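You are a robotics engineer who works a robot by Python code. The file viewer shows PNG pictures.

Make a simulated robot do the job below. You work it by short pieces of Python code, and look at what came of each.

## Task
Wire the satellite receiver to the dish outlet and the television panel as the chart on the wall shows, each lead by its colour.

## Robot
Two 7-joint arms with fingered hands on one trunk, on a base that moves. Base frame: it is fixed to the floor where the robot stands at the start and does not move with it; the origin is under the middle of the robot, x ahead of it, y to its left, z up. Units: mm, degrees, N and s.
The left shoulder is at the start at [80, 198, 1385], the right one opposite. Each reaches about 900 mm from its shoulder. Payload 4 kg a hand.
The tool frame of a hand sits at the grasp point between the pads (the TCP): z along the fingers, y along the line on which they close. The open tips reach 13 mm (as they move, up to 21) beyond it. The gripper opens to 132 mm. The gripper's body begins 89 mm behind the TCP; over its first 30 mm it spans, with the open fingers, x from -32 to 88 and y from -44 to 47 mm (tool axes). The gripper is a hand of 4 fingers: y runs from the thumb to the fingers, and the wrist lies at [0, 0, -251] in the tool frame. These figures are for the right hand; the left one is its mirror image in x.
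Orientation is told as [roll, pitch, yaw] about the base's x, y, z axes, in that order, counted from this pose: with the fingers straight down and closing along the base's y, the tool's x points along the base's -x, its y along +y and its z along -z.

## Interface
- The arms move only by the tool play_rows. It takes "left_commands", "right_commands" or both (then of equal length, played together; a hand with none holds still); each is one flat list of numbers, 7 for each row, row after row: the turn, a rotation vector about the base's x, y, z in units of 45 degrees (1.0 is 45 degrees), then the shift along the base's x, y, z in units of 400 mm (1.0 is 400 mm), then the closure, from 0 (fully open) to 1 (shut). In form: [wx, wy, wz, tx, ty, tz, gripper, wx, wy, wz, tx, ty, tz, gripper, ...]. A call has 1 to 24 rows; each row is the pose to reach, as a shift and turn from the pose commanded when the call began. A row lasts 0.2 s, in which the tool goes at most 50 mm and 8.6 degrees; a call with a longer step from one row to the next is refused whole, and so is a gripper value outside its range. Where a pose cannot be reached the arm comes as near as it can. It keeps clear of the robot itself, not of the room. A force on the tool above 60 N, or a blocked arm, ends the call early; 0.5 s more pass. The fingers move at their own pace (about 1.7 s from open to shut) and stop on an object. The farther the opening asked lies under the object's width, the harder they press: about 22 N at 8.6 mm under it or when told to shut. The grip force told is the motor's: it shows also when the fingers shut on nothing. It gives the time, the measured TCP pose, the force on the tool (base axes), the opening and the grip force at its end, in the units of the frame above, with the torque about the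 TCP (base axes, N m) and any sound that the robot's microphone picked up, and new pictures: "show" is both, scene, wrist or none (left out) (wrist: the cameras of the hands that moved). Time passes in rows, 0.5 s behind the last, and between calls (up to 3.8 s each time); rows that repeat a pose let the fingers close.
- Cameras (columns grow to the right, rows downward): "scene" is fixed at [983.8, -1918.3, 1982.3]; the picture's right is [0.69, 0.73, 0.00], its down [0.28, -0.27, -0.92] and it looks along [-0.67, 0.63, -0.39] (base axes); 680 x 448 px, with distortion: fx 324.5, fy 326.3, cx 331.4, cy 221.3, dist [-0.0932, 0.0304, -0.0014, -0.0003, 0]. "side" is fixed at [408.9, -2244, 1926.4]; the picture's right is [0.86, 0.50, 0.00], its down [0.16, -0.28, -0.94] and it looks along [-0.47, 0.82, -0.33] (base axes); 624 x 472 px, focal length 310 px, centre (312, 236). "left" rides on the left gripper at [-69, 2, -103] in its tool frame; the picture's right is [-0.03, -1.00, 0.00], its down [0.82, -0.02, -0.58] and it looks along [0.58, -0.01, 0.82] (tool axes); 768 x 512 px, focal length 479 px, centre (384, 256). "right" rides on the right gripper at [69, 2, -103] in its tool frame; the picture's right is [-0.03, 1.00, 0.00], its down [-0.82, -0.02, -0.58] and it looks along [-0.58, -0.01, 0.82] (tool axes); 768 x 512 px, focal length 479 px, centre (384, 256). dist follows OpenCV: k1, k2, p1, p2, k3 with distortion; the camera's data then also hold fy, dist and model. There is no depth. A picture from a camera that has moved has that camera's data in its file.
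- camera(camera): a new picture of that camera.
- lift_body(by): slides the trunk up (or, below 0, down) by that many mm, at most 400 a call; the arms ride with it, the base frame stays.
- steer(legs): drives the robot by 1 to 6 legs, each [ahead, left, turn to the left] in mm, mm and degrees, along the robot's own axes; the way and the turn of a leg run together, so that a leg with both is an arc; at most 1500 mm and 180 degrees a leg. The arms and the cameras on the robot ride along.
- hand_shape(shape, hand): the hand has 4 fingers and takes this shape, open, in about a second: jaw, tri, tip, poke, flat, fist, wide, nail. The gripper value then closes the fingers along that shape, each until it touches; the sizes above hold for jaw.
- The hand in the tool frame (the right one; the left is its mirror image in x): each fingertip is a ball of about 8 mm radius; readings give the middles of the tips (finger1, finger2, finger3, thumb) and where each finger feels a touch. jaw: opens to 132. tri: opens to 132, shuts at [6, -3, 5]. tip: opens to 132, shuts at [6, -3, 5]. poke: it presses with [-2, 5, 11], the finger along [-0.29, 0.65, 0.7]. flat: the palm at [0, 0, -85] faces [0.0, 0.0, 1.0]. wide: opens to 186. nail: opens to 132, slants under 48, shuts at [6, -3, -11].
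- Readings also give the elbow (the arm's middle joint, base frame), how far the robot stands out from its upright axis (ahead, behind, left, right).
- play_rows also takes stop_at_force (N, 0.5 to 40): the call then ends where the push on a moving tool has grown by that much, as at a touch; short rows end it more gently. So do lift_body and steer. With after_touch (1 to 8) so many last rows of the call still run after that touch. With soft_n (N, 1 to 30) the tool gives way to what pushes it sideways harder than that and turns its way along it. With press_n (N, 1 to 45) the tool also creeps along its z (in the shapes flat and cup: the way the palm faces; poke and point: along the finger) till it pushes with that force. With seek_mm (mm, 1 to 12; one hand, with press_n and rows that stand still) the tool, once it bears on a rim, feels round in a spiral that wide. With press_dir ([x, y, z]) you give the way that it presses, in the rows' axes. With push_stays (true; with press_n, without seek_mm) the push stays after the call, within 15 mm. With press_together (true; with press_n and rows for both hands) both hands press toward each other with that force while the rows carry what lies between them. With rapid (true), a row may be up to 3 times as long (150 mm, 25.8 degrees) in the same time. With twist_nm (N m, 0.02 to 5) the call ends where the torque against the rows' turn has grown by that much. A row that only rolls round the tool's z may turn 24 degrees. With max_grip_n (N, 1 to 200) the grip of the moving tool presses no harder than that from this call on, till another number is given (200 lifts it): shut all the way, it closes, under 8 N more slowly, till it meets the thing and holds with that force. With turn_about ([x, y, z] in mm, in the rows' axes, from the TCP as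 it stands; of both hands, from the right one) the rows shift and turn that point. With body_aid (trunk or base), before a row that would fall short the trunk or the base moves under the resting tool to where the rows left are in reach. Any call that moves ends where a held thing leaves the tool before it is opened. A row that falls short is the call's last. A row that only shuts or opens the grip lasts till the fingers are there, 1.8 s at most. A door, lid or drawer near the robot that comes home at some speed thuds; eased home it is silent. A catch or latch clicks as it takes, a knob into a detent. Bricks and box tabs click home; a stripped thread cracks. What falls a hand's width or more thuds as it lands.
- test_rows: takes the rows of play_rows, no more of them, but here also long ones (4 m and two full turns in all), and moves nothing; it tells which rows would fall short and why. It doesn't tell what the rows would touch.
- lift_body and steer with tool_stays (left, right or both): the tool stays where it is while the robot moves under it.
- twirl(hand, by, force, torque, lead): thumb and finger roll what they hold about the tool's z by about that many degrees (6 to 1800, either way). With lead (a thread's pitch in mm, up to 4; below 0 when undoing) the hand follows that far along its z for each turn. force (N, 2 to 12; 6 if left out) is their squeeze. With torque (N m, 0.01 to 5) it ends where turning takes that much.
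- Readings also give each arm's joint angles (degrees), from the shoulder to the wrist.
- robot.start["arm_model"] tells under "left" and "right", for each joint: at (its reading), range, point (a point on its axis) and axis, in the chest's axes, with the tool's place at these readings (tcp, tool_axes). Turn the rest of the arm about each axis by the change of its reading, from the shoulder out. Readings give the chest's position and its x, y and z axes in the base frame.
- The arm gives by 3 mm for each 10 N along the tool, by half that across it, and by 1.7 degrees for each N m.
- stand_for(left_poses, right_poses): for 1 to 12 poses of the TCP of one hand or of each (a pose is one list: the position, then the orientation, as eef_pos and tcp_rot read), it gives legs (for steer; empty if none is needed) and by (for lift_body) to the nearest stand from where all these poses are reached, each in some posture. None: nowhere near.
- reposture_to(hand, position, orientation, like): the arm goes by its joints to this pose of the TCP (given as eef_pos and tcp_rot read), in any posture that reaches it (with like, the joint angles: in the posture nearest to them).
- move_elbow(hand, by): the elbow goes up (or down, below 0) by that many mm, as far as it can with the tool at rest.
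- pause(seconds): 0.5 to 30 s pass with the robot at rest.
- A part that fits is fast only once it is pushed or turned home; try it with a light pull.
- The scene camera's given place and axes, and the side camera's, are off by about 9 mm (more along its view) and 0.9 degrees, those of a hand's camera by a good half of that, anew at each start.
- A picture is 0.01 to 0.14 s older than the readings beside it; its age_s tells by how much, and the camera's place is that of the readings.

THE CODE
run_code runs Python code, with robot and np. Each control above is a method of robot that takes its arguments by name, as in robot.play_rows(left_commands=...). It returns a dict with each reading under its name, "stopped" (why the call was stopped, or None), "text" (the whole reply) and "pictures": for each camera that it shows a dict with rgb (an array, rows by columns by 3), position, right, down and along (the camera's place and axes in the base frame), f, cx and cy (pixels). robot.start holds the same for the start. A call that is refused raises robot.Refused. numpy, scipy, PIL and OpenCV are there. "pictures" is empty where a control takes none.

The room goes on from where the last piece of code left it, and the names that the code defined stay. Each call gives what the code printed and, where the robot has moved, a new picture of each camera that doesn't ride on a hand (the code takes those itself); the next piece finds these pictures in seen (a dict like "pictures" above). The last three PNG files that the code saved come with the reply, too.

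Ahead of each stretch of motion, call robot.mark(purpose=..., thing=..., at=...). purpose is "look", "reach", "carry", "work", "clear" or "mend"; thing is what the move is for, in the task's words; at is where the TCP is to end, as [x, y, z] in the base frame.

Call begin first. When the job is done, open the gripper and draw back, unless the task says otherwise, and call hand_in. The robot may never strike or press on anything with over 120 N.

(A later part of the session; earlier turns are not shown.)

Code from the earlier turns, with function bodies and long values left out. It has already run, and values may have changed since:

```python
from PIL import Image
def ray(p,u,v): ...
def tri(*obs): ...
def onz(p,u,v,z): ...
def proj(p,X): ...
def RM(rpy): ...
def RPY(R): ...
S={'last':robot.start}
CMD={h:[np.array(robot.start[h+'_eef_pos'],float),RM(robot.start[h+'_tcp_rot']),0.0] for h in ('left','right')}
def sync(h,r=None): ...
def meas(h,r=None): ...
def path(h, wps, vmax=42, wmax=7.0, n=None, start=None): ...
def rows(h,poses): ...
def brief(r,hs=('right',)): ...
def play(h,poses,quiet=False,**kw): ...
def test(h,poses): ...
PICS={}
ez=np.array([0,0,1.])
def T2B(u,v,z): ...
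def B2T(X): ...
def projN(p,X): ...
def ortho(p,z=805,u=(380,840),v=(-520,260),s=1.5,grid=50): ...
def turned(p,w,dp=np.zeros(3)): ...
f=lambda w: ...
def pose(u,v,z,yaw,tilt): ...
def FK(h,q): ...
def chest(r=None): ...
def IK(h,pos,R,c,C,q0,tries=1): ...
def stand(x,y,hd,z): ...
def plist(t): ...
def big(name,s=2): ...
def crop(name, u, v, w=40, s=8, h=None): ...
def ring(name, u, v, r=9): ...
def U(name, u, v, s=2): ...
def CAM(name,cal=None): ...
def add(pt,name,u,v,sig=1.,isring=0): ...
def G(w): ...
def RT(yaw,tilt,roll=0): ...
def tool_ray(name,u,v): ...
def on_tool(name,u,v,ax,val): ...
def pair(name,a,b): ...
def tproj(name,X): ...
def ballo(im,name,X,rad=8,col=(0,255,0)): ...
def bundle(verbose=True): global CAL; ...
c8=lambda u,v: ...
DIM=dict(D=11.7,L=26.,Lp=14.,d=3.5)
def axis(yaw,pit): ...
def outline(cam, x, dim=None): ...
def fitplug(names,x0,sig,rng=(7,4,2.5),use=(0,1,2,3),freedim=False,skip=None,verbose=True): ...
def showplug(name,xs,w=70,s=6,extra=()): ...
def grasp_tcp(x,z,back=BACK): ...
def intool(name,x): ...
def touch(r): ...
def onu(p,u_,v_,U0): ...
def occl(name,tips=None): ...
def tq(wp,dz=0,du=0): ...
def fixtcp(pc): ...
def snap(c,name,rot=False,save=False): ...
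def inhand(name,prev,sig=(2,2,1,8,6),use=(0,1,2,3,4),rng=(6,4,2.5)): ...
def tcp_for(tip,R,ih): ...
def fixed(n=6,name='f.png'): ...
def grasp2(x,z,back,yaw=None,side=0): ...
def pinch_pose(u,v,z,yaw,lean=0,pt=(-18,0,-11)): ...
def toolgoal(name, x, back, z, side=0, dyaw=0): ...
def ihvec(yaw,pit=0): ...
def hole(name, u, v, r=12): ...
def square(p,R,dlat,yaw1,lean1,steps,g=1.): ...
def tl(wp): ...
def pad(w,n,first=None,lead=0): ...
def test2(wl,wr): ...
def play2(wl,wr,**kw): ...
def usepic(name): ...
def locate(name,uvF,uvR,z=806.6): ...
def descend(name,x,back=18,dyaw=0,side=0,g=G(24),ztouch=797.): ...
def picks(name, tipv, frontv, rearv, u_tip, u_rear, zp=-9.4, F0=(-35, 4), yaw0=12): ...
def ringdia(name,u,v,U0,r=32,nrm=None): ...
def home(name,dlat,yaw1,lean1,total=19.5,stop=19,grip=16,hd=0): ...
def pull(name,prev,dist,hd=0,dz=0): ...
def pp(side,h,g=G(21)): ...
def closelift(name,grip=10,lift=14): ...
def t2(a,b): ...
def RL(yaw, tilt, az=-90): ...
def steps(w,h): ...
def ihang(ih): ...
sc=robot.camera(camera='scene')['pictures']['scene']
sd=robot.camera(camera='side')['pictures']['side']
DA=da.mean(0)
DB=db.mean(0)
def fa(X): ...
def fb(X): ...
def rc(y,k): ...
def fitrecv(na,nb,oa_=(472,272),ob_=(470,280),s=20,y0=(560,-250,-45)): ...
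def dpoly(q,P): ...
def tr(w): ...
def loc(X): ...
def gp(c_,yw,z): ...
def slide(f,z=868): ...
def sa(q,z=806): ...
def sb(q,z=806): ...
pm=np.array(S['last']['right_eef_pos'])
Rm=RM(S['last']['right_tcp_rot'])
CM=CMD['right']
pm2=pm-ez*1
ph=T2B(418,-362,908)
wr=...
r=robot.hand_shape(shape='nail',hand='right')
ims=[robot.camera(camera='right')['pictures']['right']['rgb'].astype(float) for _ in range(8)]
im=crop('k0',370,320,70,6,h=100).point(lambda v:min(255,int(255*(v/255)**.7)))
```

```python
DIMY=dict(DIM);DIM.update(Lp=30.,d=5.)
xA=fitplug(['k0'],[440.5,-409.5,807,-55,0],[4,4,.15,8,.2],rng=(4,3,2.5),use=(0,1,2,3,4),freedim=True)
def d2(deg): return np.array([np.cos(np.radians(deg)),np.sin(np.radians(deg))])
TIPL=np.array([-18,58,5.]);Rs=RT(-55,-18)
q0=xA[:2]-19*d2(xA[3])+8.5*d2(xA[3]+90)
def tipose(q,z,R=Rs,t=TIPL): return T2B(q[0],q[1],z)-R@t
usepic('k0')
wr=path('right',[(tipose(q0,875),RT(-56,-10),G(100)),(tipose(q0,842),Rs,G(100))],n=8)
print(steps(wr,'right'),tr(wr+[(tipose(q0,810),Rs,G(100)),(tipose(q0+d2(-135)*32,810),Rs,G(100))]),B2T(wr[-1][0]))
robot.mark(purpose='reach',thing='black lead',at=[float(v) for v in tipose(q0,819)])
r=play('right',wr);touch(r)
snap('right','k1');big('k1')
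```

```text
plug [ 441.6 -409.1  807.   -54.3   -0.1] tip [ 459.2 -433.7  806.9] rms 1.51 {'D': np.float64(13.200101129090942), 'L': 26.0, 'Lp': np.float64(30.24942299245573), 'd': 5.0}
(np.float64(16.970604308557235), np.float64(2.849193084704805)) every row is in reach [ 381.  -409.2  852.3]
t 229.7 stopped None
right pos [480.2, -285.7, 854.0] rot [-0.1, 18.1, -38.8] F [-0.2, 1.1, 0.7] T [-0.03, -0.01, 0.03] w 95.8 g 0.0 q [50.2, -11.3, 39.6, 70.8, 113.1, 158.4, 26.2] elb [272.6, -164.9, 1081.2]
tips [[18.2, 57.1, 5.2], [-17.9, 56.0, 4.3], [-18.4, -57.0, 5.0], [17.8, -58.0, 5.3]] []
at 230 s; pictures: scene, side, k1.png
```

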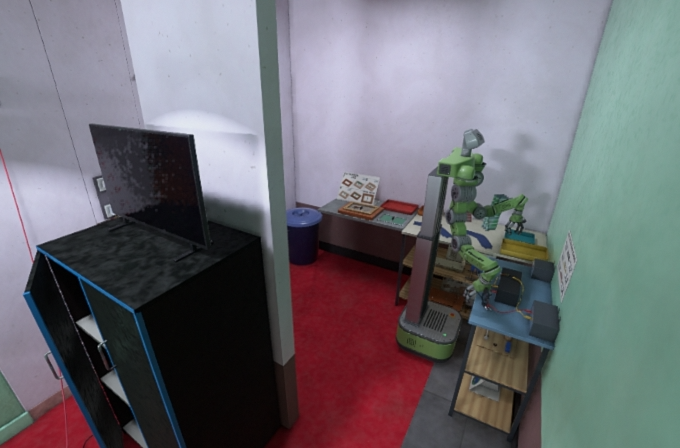

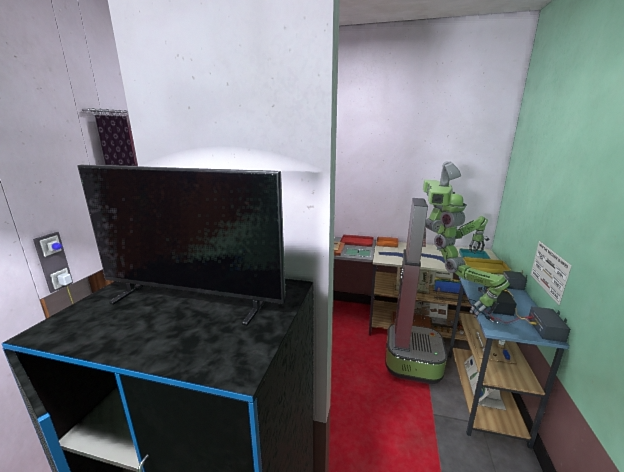

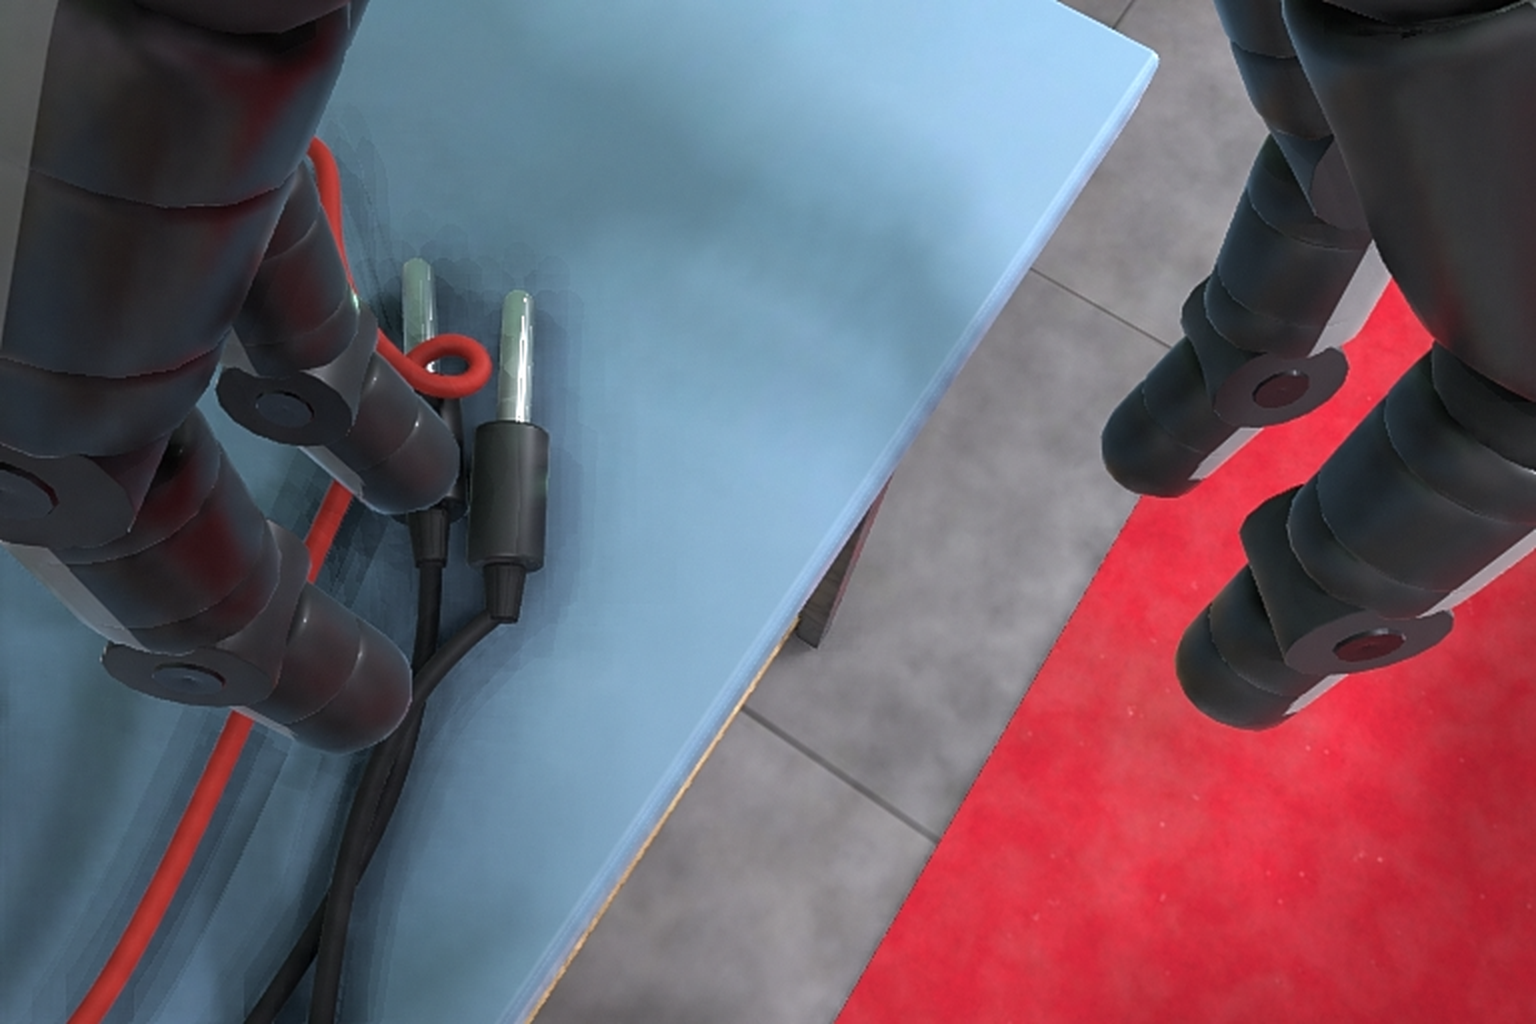

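```python
ims=[robot.camera(camera='right')['pictures']['right']['rgb'].astype(float) for _ in range(8)]
PICS['k1']['rgb']=np.mean(ims,0).astype(np.uint8)
crop('k1',240,230,60,6,h=100).point(lambda v:min(255,int(255*(v/255)**.7))).save('z.png')
for L in (26,27,28,29,30):
    DIM.update(D=13.,L=float(L),Lp=30.,d=5.)
    print(L,end=' ');xA=fitplug(['k1'],[441.6,-409.1,807.3,-54.3,0],[4,4,.15,8,.2],rng=(6,4,3,2.5),use=(0,1,2,3,4),freedim=True)
for q in [(501,380),(532,380),(472,480),(548,485)]: print(B2T(onz(*U('k1',*q),807.3)))
print('front apex',B2T(onz(*U('k1',512,421),813)),'rear apex',B2T(onz(*U('k1',506,552),813)),'B rear',B2T(onz(*U('k1',428,512),807.3)),'B relief',B2T(onz(*U('k1',429,562),807.3)))
```

```text
26 plug [ 440.3 -408.1  807.3  -53.9   -0. ] tip [ 458.3 -432.8  807.3] rms 1.36 {'D': np.float64(13.55243822163338), 'L': 26.0, 'Lp': np.float64(30.536793942792183), 'd': 5.0}
27 plug [ 440.3 -408.2  807.3  -53.9   -0. ] tip [ 458.3 -432.8  807.3] rms 1.01 {'D': np.float64(13.475510511814296), 'L': 27.0, 'Lp': np.float64(30.46820304943112), 'd': 5.0}
28 plug [ 440.5 -408.5  807.2  -53.9   -0.1] tip [ 458.3 -432.9  807.2] rms 1.29 {'D': np.float64(13.335244058807532), 'L': 28.0, 'Lp': np.float64(30.136283899030058), 'd': 5.0}
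29 plug [ 440.2 -408.1  807.3  -53.9    0. ] tip [ 458.2 -432.8  807.3] rms 1.19 {'D': np.float64(13.477983995827907), 'L': 29.0, 'Lp': np.float64(30.567200756008866), 'd': 5.0}
30 plug [ 440.2 -408.   807.3  -53.9    0. ] tip [ 458.2 -432.8  807.3] rms 1.26 {'D': np.float64(13.515655638027253), 'L': 30.0, 'Lp': np.float64(30.68154168484862), 'd': 5.0}
[ 448.9 -416.1  807.3]
[ 444.  -419.4  807.3]
[ 440.8 -397.   807.3]
[ 428.4 -404.1  807.3]
front apex [ 439.3 -409.4  813. ] rear apex [ 424.8 -389.2  813. ] B rear [ 443.6 -387.6  807.3] B relief [ 437.3 -380.4  807.3]
at 230 s; pictures: z.png
```

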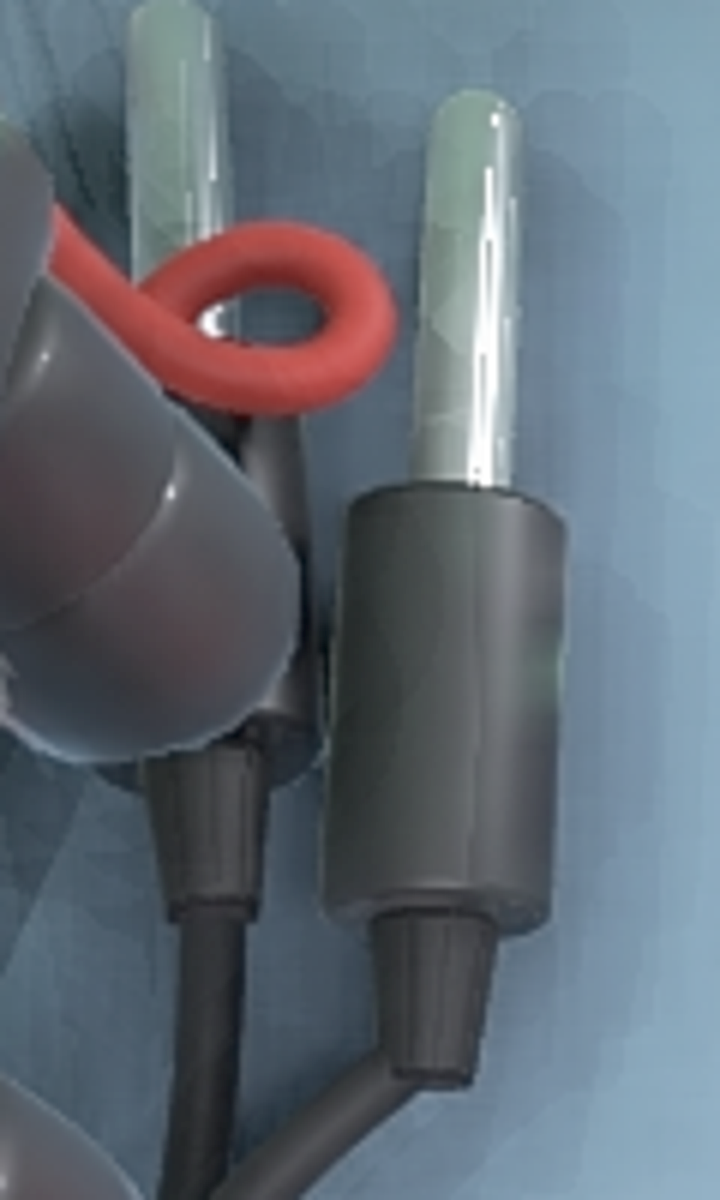

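```python
DIM.update(D=13.5,L=26.,Lp=30.4,d=6.)
xA=fitplug(['k1'],[440.3,-408.1,807.7,-54,0],[4,4,.15,8,.2],rng=(4,3,2.5),use=(0,1,2,3,4))
TIPL=np.array([-18,56.7,4.8]);usepic('k1')
pts=[(-20,8.5,830),(-20,8,823),(-20,6,819.8),(-20,3,817.2),(-20,0,814.6),(-19.5,-3,812.3),(-19,-7,810.8),(-17.5,-12,810.5),(-16,-17,810.5),(-15.5,-19.5,810.5)]
w=[(tipose(xA[:2]+al*d2(xA[3])+s*d2(xA[3]+90),z,Rs,TIPL),Rs,G(100)) for al,s,z in pts]
robot.mark(purpose='work',thing='black lead',at=[float(v) for v in w[-1][0]])
r=play('right',w,stop_at_force=3.5);touch(r)
snap('right','k2');big('k2')
```

```text
plug [ 440.1 -408.1  807.7  -54.1   -0. ] tip [ 457.9 -432.7  807.7] rms 1.66 
t 231.7 stopped stopped in row 5 (right hand): the force on the tool changed by as much as was asked; the commanded pose now lies on the row's line, as far along as the tool got
right pos [478.3, -283.8, 830.6] rot [-0.1, 18.1, -38.3] F [-0.1, 0.0, 0.7] T [0.0, -0.01, -0.02] w 97.9 g 0.1 q [50.2, -8.2, 31.6, 73.4, 118.7, 151.9, 31.4] elb [267.9, -165.3, 1071.8]
tips [[17.9, 57.4, 4.7], [-18.0, 59.0, 5.6], [-17.5, -58.6, 5.1], [17.8, -58.0, 5.3]] []
at 232 s; pictures: scene, side, k2.png
```

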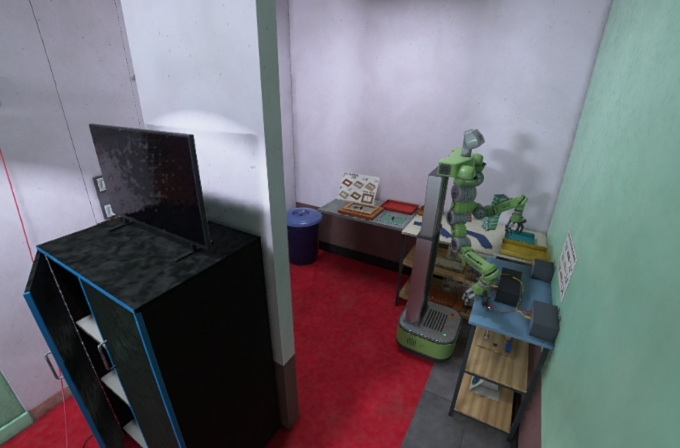

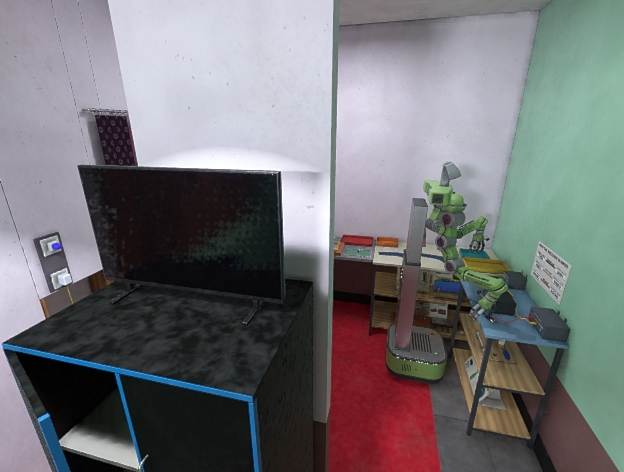

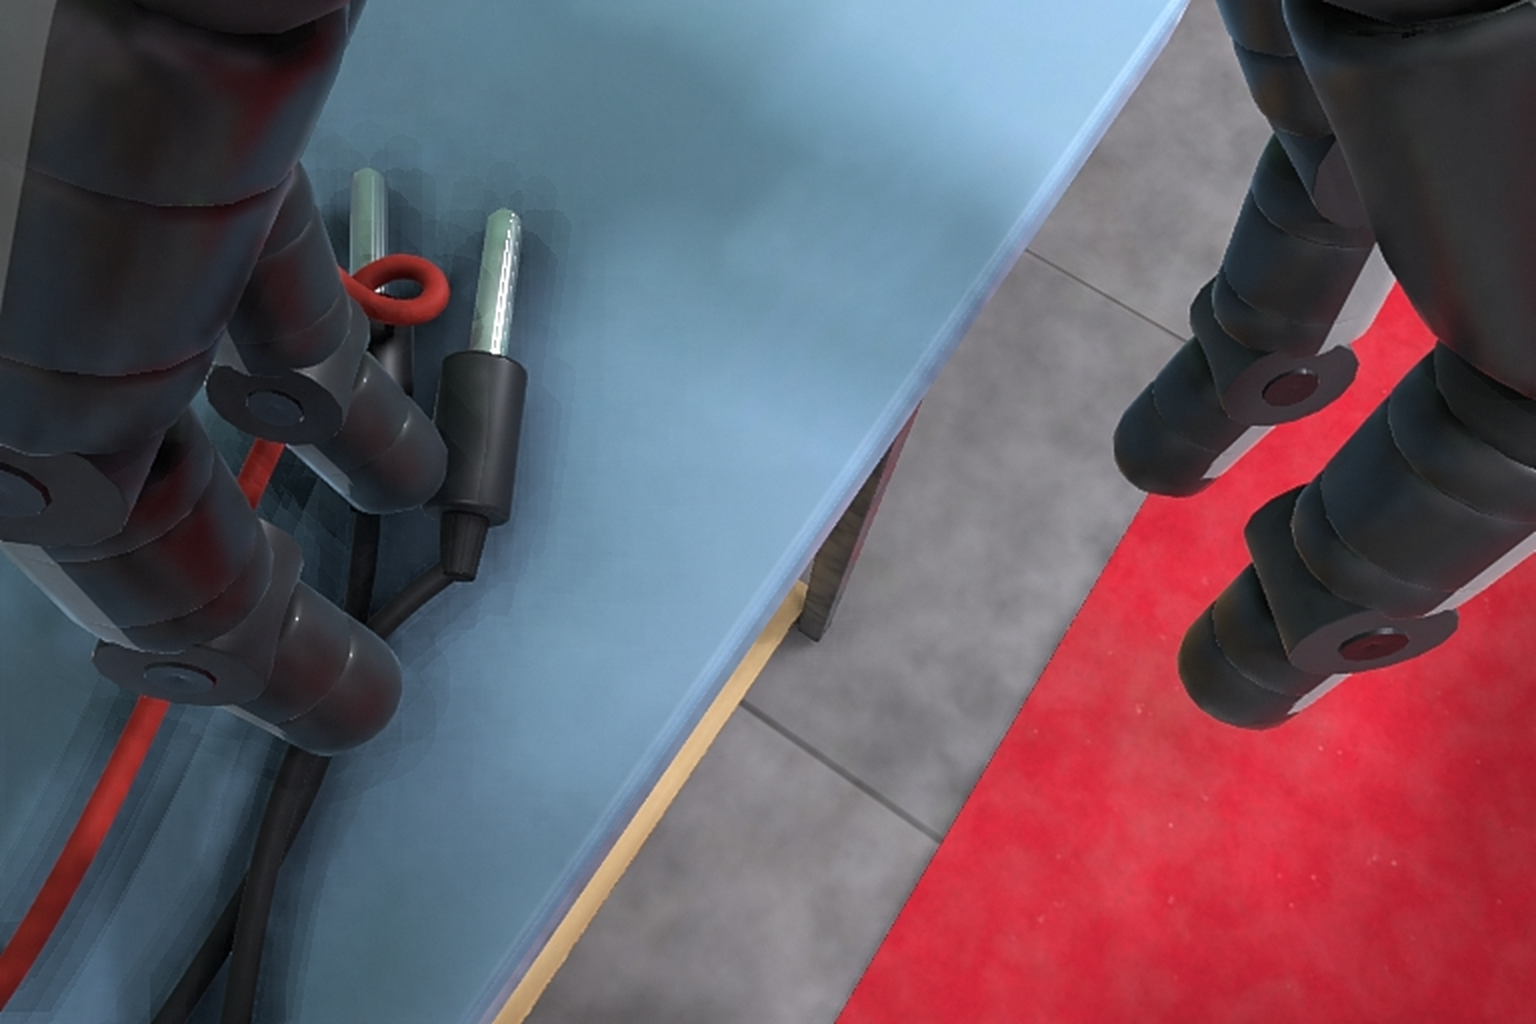

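```python
TIPL=np.array([-18,58.6,5.3]);usepic('k2');p,R,_=CMD['right'];t=B2T(p+R@TIPL);al0=(t[:2]-xA[:2])@d2(xA[3]);s0=(t[:2]-xA[:2])@d2(xA[3]+90);print(al0,s0,t[2])
x2=fitplug(['k2'],[439.5,-409,807.7,-57,0],[4,4,.15,8,.2],rng=(5,3,2.5),use=(1,2,3,4))
pts=[(al0,s0-3,t[2]-.3),(al0,s0-6,t[2]-1.5),(al0+.5,s0-9,t[2]-3.5),(al0+1,s0-13,t[2]-6),(al0+2,-9,811.5),(al0+3,-14,811),(al0+4,-19.5,811)]
w=[(tipose(xA[:2]+al*d2(xA[3])+s*d2(xA[3]+90),z,Rs,TIPL),Rs,G(100)) for al,s,z in pts]
r=play('right',w,stop_at_force=5);touch(r)
snap('right','k3');big('k3')
```

```text
-19.076486490007788 8.910131657111657 818.3114968745841
plug [ 439.  -409.   807.6  -55.4   -0.2] tip [ 456.3 -434.   807.5] rms 2.35 
t 233.2 stopped stopped in row 5 (right hand): the force on the tool changed by as much as was asked; the commanded pose now lies on the row's line, as far along as the tool got
right pos [474.7, -289.4, 828.4] rot [0.7, 17.5, -38.5] F [-0.1, 0.9, 2.7] T [0.14, -0.17, 0.05] w 99.4 g 0.1 q [51.6, -8.4, 30.7, 74.6, 120.2, 150.4, 31.5] elb [262.6, -163.9, 1072.7]
tips [[17.9, 57.4, 4.7], [-18.0, 59.0, 5.6], [-17.5, -58.6, 5.1], [17.8, -58.0, 5.3]] ['right_touch: [-, [-20.1, 55.7, 10.2], -, -]']
at 233 s; pictures: scene, side, k3.png
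```

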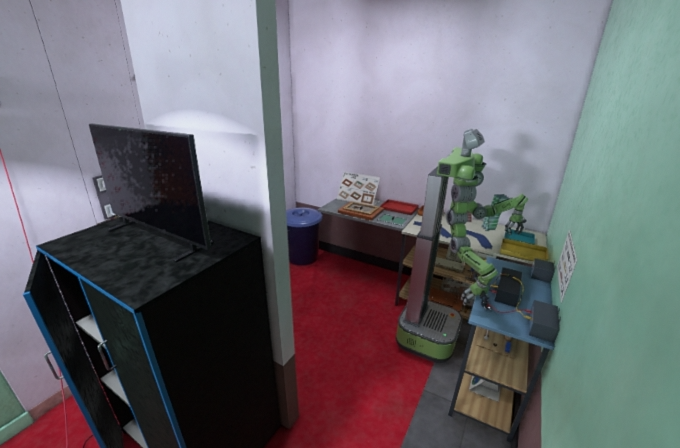

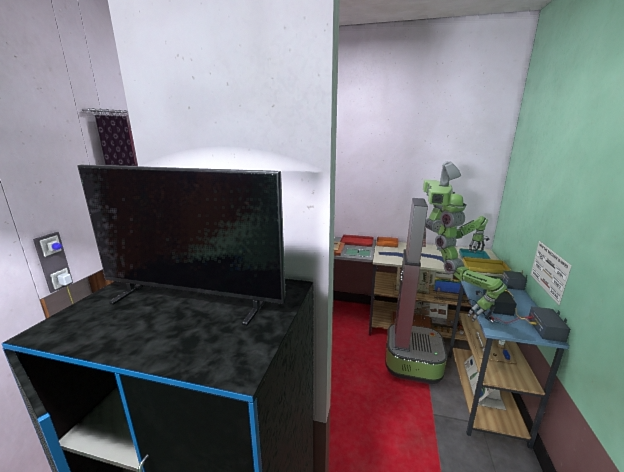

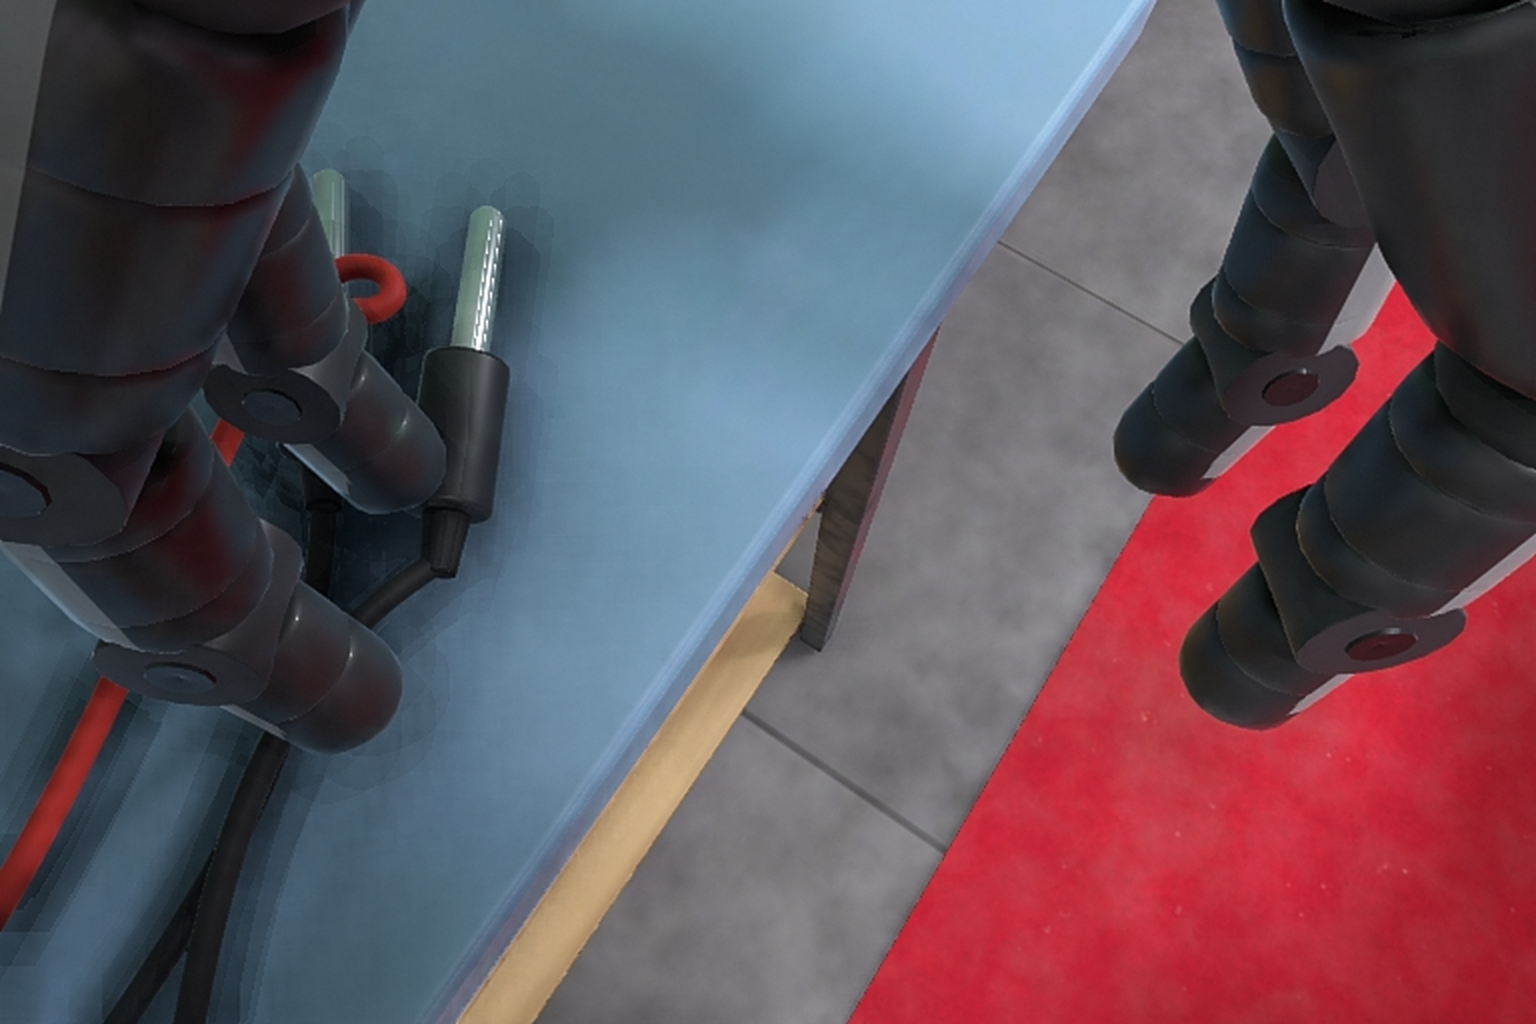

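```python
ims=[robot.camera(camera='right')['pictures']['right']['rgb'].astype(float) for _ in range(8)]
PICS['k3']['rgb']=np.mean(ims,0).astype(np.uint8)
crop('k3',200,220,70,5,h=120).point(lambda v:min(255,int(255*(v/255)**.6))).save('z.png')
def AS(X): X=np.array(X)[:2];return np.round([(X-xA[:2])@d2(xA[3]),(X-xA[:2])@d2(xA[3]+90)],1)
p,R=PICS['k3']['tcp'];t=B2T(p+R@TIPL);print('tip',AS(t),t[2],B2T(CMD['right'][0]),B2T(p))
for n,q in dict(pin=(487,215),Fr=(465,360),rear=(450,510),relief=(441,570),Brelief=(323,505),Bcord=(317,580)).items(): print(n,AS(B2T(onz(*U('k3',*q),807.7))))
for n,q in dict(pin=(518,298),Fr=(512,432),rear=(506,562),relief=(503,618),Brear=(428,512),Brelief=(429,562),Bcord=(425,640)).items(): print('k1',n,AS(B2T(onz(*U('k1',*q),807.7))))
```

```text
tip [-20.    1.1] 818.652475381458 [ 373.7 -411.7  828.4] [ 372.2 -412.2  828.5]
pin [29.5 -8. ]
Fr [ 1.6 -5.8]
rear [-24.6  -4.9]
relief [-34.3  -4.1]
Brelief [-22.9  15.1]
Bcord [-35.1  14.8]
k1 pin [29.1 -0.3]
k1 Fr [ 0.6 -0.1]
k1 rear [-24.7   0. ]
k1 relief [-35.    0.2]
k1 Brear [-14.7  14.7]
k1 Brelief [-24.2  13.9]
k1 Bcord [-38.4  13.8]
at 234 s; pictures: z.png
```

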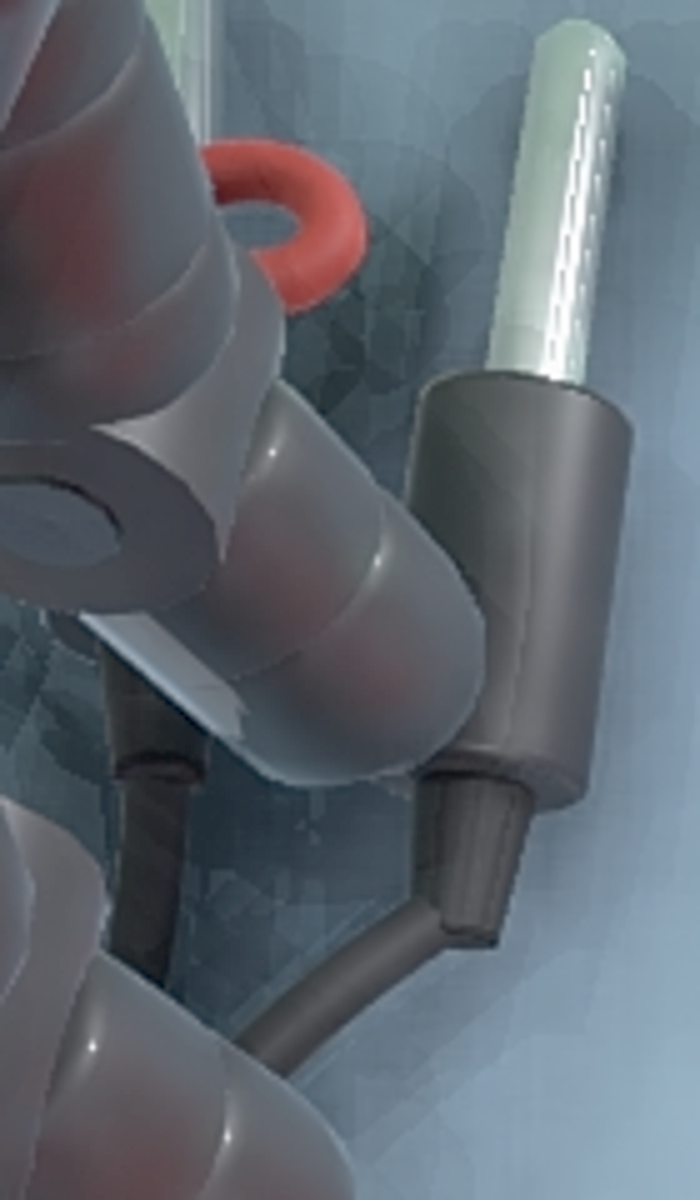

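```python
usepic('k3')
pts=[(-21,3.5,820.5),(-22.5,7,819.5),(-22.5,7.3,816.5),(-22.5,6.8,814.3),(-22.5,4,813.3),(-22,0,812.3),(-21,-5,811.3),(-19.5,-11,811),(-18,-17,811),(-17.5,-20,811)]
w=[(tipose(xA[:2]+al*d2(xA[3])+s*d2(xA[3]+90),z,Rs,TIPL),Rs,G(100)) for al,s,z in pts]
r=play('right',w,stop_at_force=9);touch(r)
snap('right','k4');big('k4')
```

```text
t 236.8 stopped None
right pos [464.2, -307.4, 821.5] rot [-0.3, 18.0, -38.8] F [-0.1, -0.4, 0.0] T [-0.01, 0.02, -0.03] w 99.6 g 0.1 q [54.0, -6.8, 29.3, 72.9, 120.1, 148.3, 30.4] elb [266.9, -169.7, 1067.5]
tips [[17.9, 57.4, 4.7], [-18.0, 59.0, 5.6], [-17.5, -58.6, 5.1], [17.8, -58.0, 5.3]] []
at 237 s; pictures: scene, side, k4.png
```

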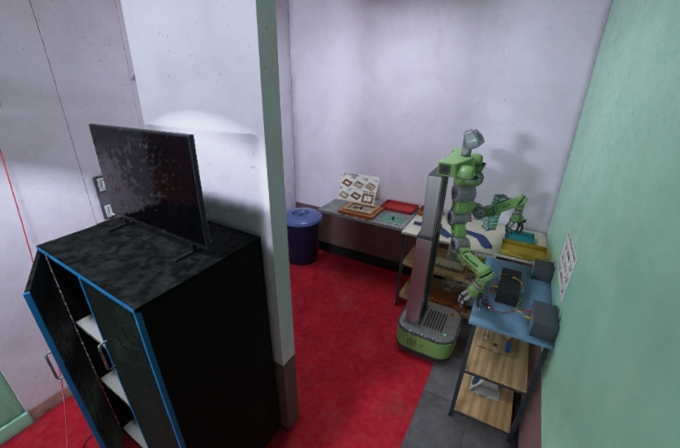

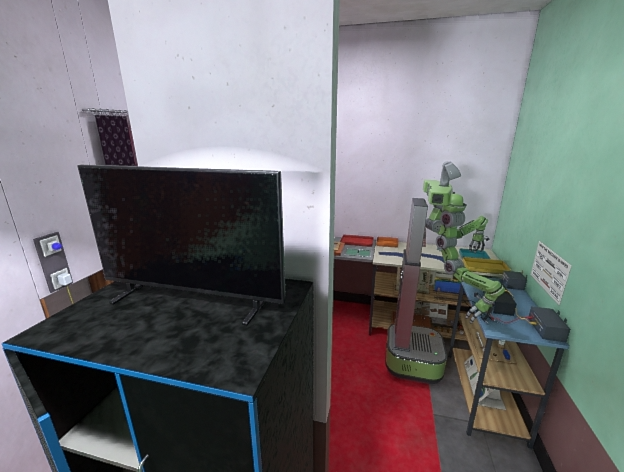

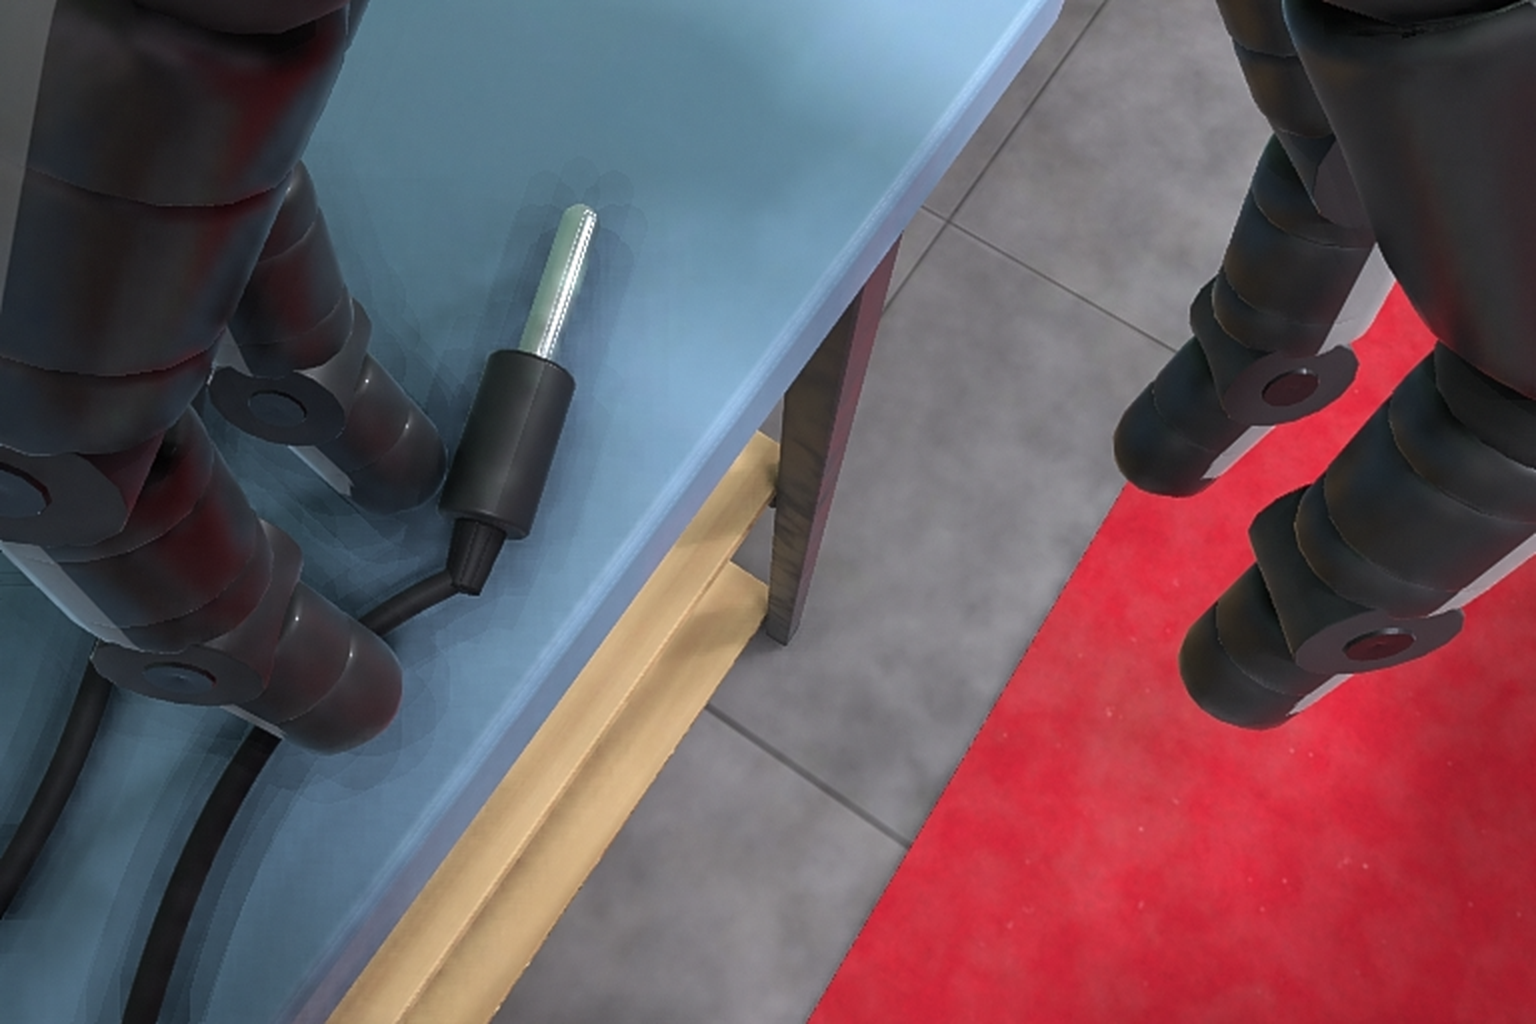

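```python
x=locate('k4',(531,368),(485,522),z=807.7);xA2=x.copy()
for q in [(440,585),(380,620),(265,740),(190,870),(140,1020),(90,680),(40,830)]: print(np.round(B2T(onz(*U('k4',*q),803.5))),end=' ')
pc=x[:2]-17.5*d2(x[3]);print('pinch',pc,'to B rear',np.linalg.norm(pc-[443.6,-387.6]))
usepic('k4');p,R,_=CMD['right']
pgr,Rgr=pinch_pose(pc[0],pc[1],808.3,x[3]+3,9);g=G(24);print(B2T(pgr))
for k in ([-18,20,-11],[-18,-20,-11],[18,20,-11],[18,-20,-11],[-18,48,-18],[18,48,-18]): print(np.round(B2T(pgr+Rgr@np.array(k))),end=' ')
```

```text
plug [ 406.3 -429.8  807.7  -68.4   -0.1] tip [ 417.5 -458.1  807.6] rms 1.59 
[ 398. -396.  804.] [ 402. -387.  804.] [ 404. -365.  804.] [ 401. -346.  804.] [ 393. -329.  804.] [ 431. -357.  804.] [ 422. -339.  804.] pinch [ 399.8 -413.5] to B rear 50.894459443238475
[ 391.7 -395.8  800.3]
[ 418. -405.  808.] [ 382. -422.  808.] [ 403. -373.  814.] [ 367. -390.  814.] [ 444. -395.  815.] [ 429. -362.  821.]
at 237 s; pictures: none, as the robot has not moved
```

```python
g=G(21);pc2=pc-1.2*d2(x[3]+90);pgr,Rgr=pinch_pose(pc2[0],pc2[1],808.3,x[3]+3,9)
left=T2B(*d2(x[3]+90),0)
w=[(p+ez*6+left*2,R,G(96))]+path('right',[(p+ez*17+left*8,RT(-58,-15),G(70)),(pgr+ez*33,Rgr,g)],n=7,start=(p+ez*6+left*2,R,G(96)))
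w=[(a_,b_,g if i>=2 else c_) for i,(a_,b_,c_) in enumerate(w)]
print(steps(w,'right'),tr(w+[(pgr,Rgr,g)]))
robot.mark(purpose='reach',thing='black lead',at=[float(v) for v in pgr])
r=play('right',w);touch(r)
snap('right','k5');big('k5')
```

```text
(np.float64(10.211904816707978), np.float64(2.5415761489489)) every row is in reach
t 238.9 stopped None
right pos [487.1, -269.3, 834.3] rot [0.0, 9.1, -49.1] F [0.4, 0.6, 0.2] T [0.02, 0.01, 0.02] w 23.6 g 2.3 q [47.9, -12.2, 25.0, 89.1, 127.9, 142.2, 52.6] elb [238.3, -140.3, 1059.2]
tips [[18.9, 17.1, -12.5], [-17.9, 17.0, -11.8], [-17.9, -17.1, -11.8], [17.9, -20.8, -11.1]] []
at 239 s; pictures: scene, side, k5.png
```

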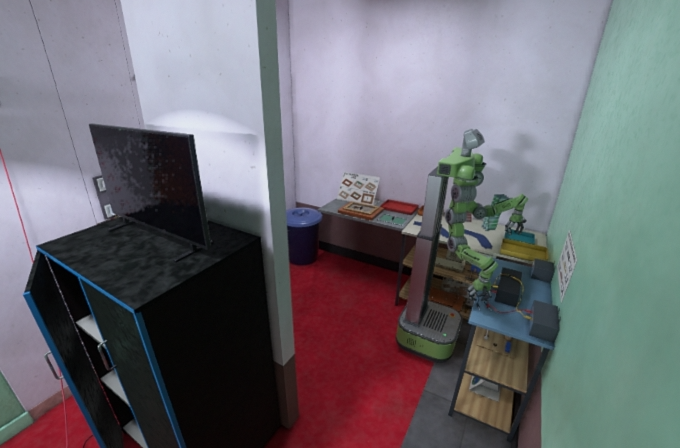

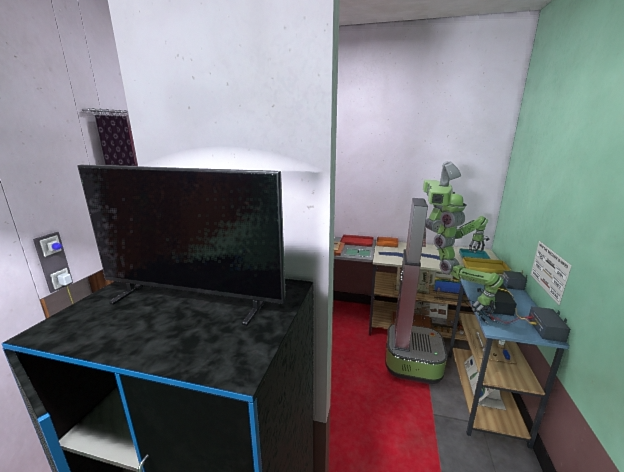

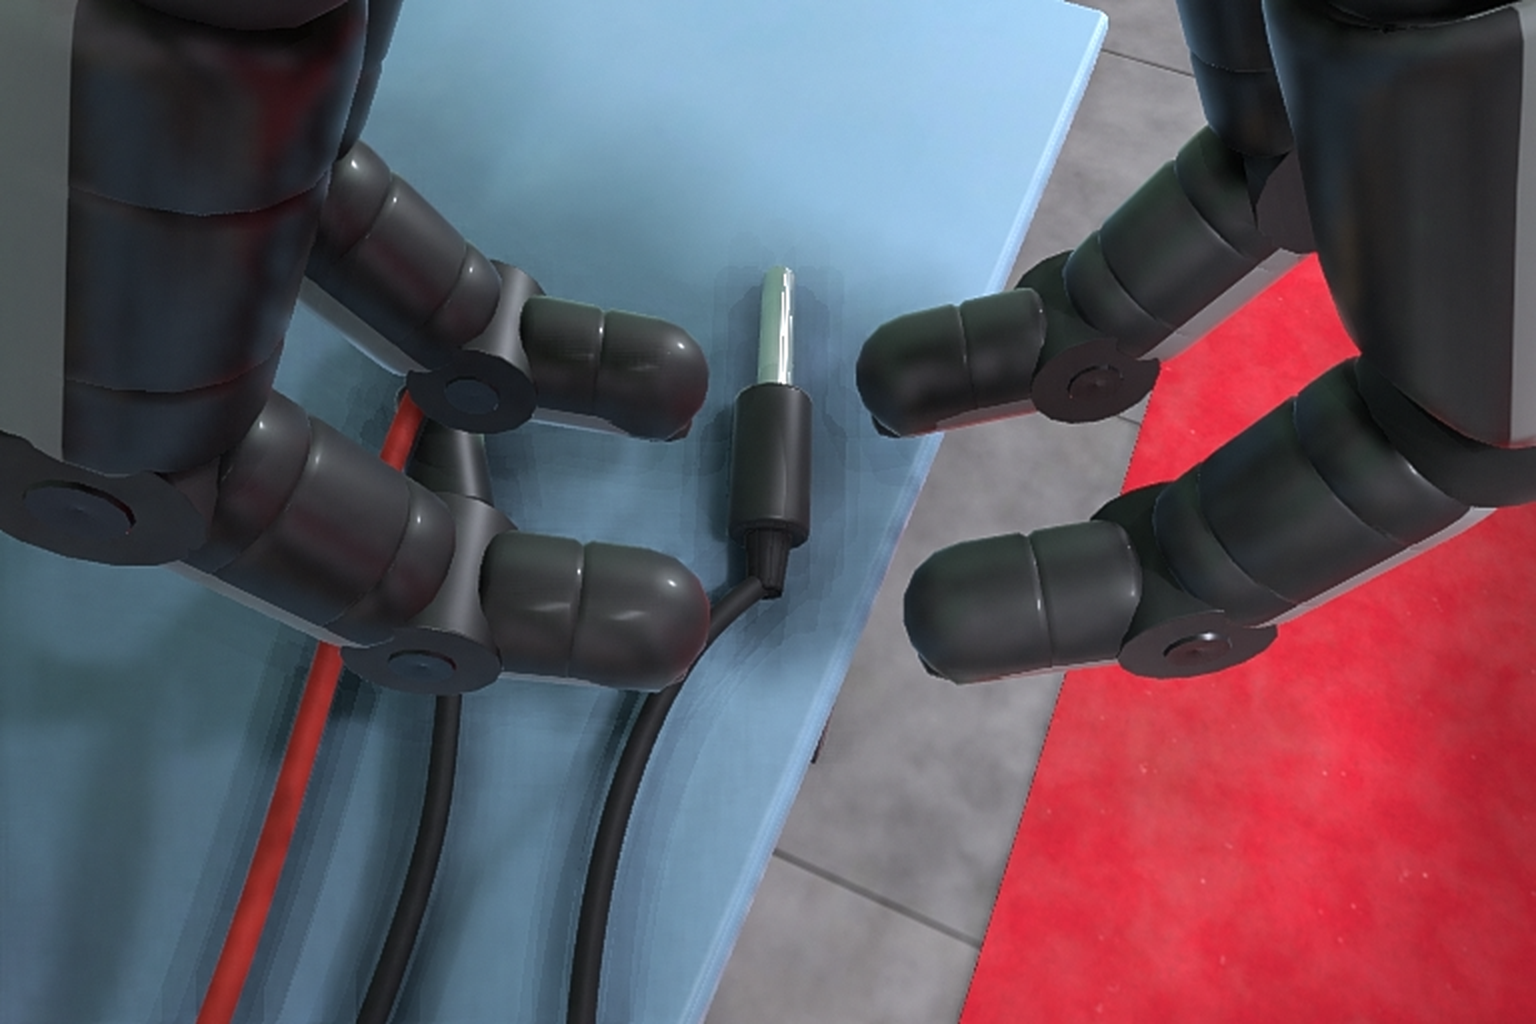

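```python
x=locate('k5',(773,398),(768,530),z=807.7)
pc=x[:2]-17.5*d2(x[3])-.8*d2(x[3]+90);usepic('k5')
pgr,Rgr=pinch_pose(pc[0],pc[1],808.3,x[3]+2,9)
w=[(pgr+ez*dz,Rgr,g) for dz in (26,17,10,5,2.5,1,0,-1,-2,-3,-4)]
r=play('right',w,stop_at_force=2.5);touch(r);print(B2T(pgr),B2T(np.array(r['right_eef_pos'])))
snap('right','k6');big('k6')
```

```text
plug [ 408.9 -428.8  807.3  -68.4   -0.2] tip [ 420.1 -457.1  807.2] rms 1.48 
t 241.7 stopped stopped in row 10 (right hand): the force on the tool changed by as much as was asked; the commanded pose now lies on the row's line, as far along as the tool got
right pos [487.1, -267.1, 800.7] rot [-0.1, 9.2, -49.9] F [0.5, -0.6, 0.1] T [0.0, 0.01, 0.01] w 19.4 g 0.0 q [47.6, -9.5, 18.8, 87.3, 135.0, 132.3, 60.4] elb [236.0, -141.9, 1053.3]
tips [[18.1, 18.0, -11.0], [-18.2, 18.9, -10.7], [-17.4, -17.4, -11.0], [17.8, -18.2, -9.7]] []
[ 393.9 -395.   800.3] [ 391.9 -393.8  800.7]
at 242 s; pictures: scene, side, k6.png
```

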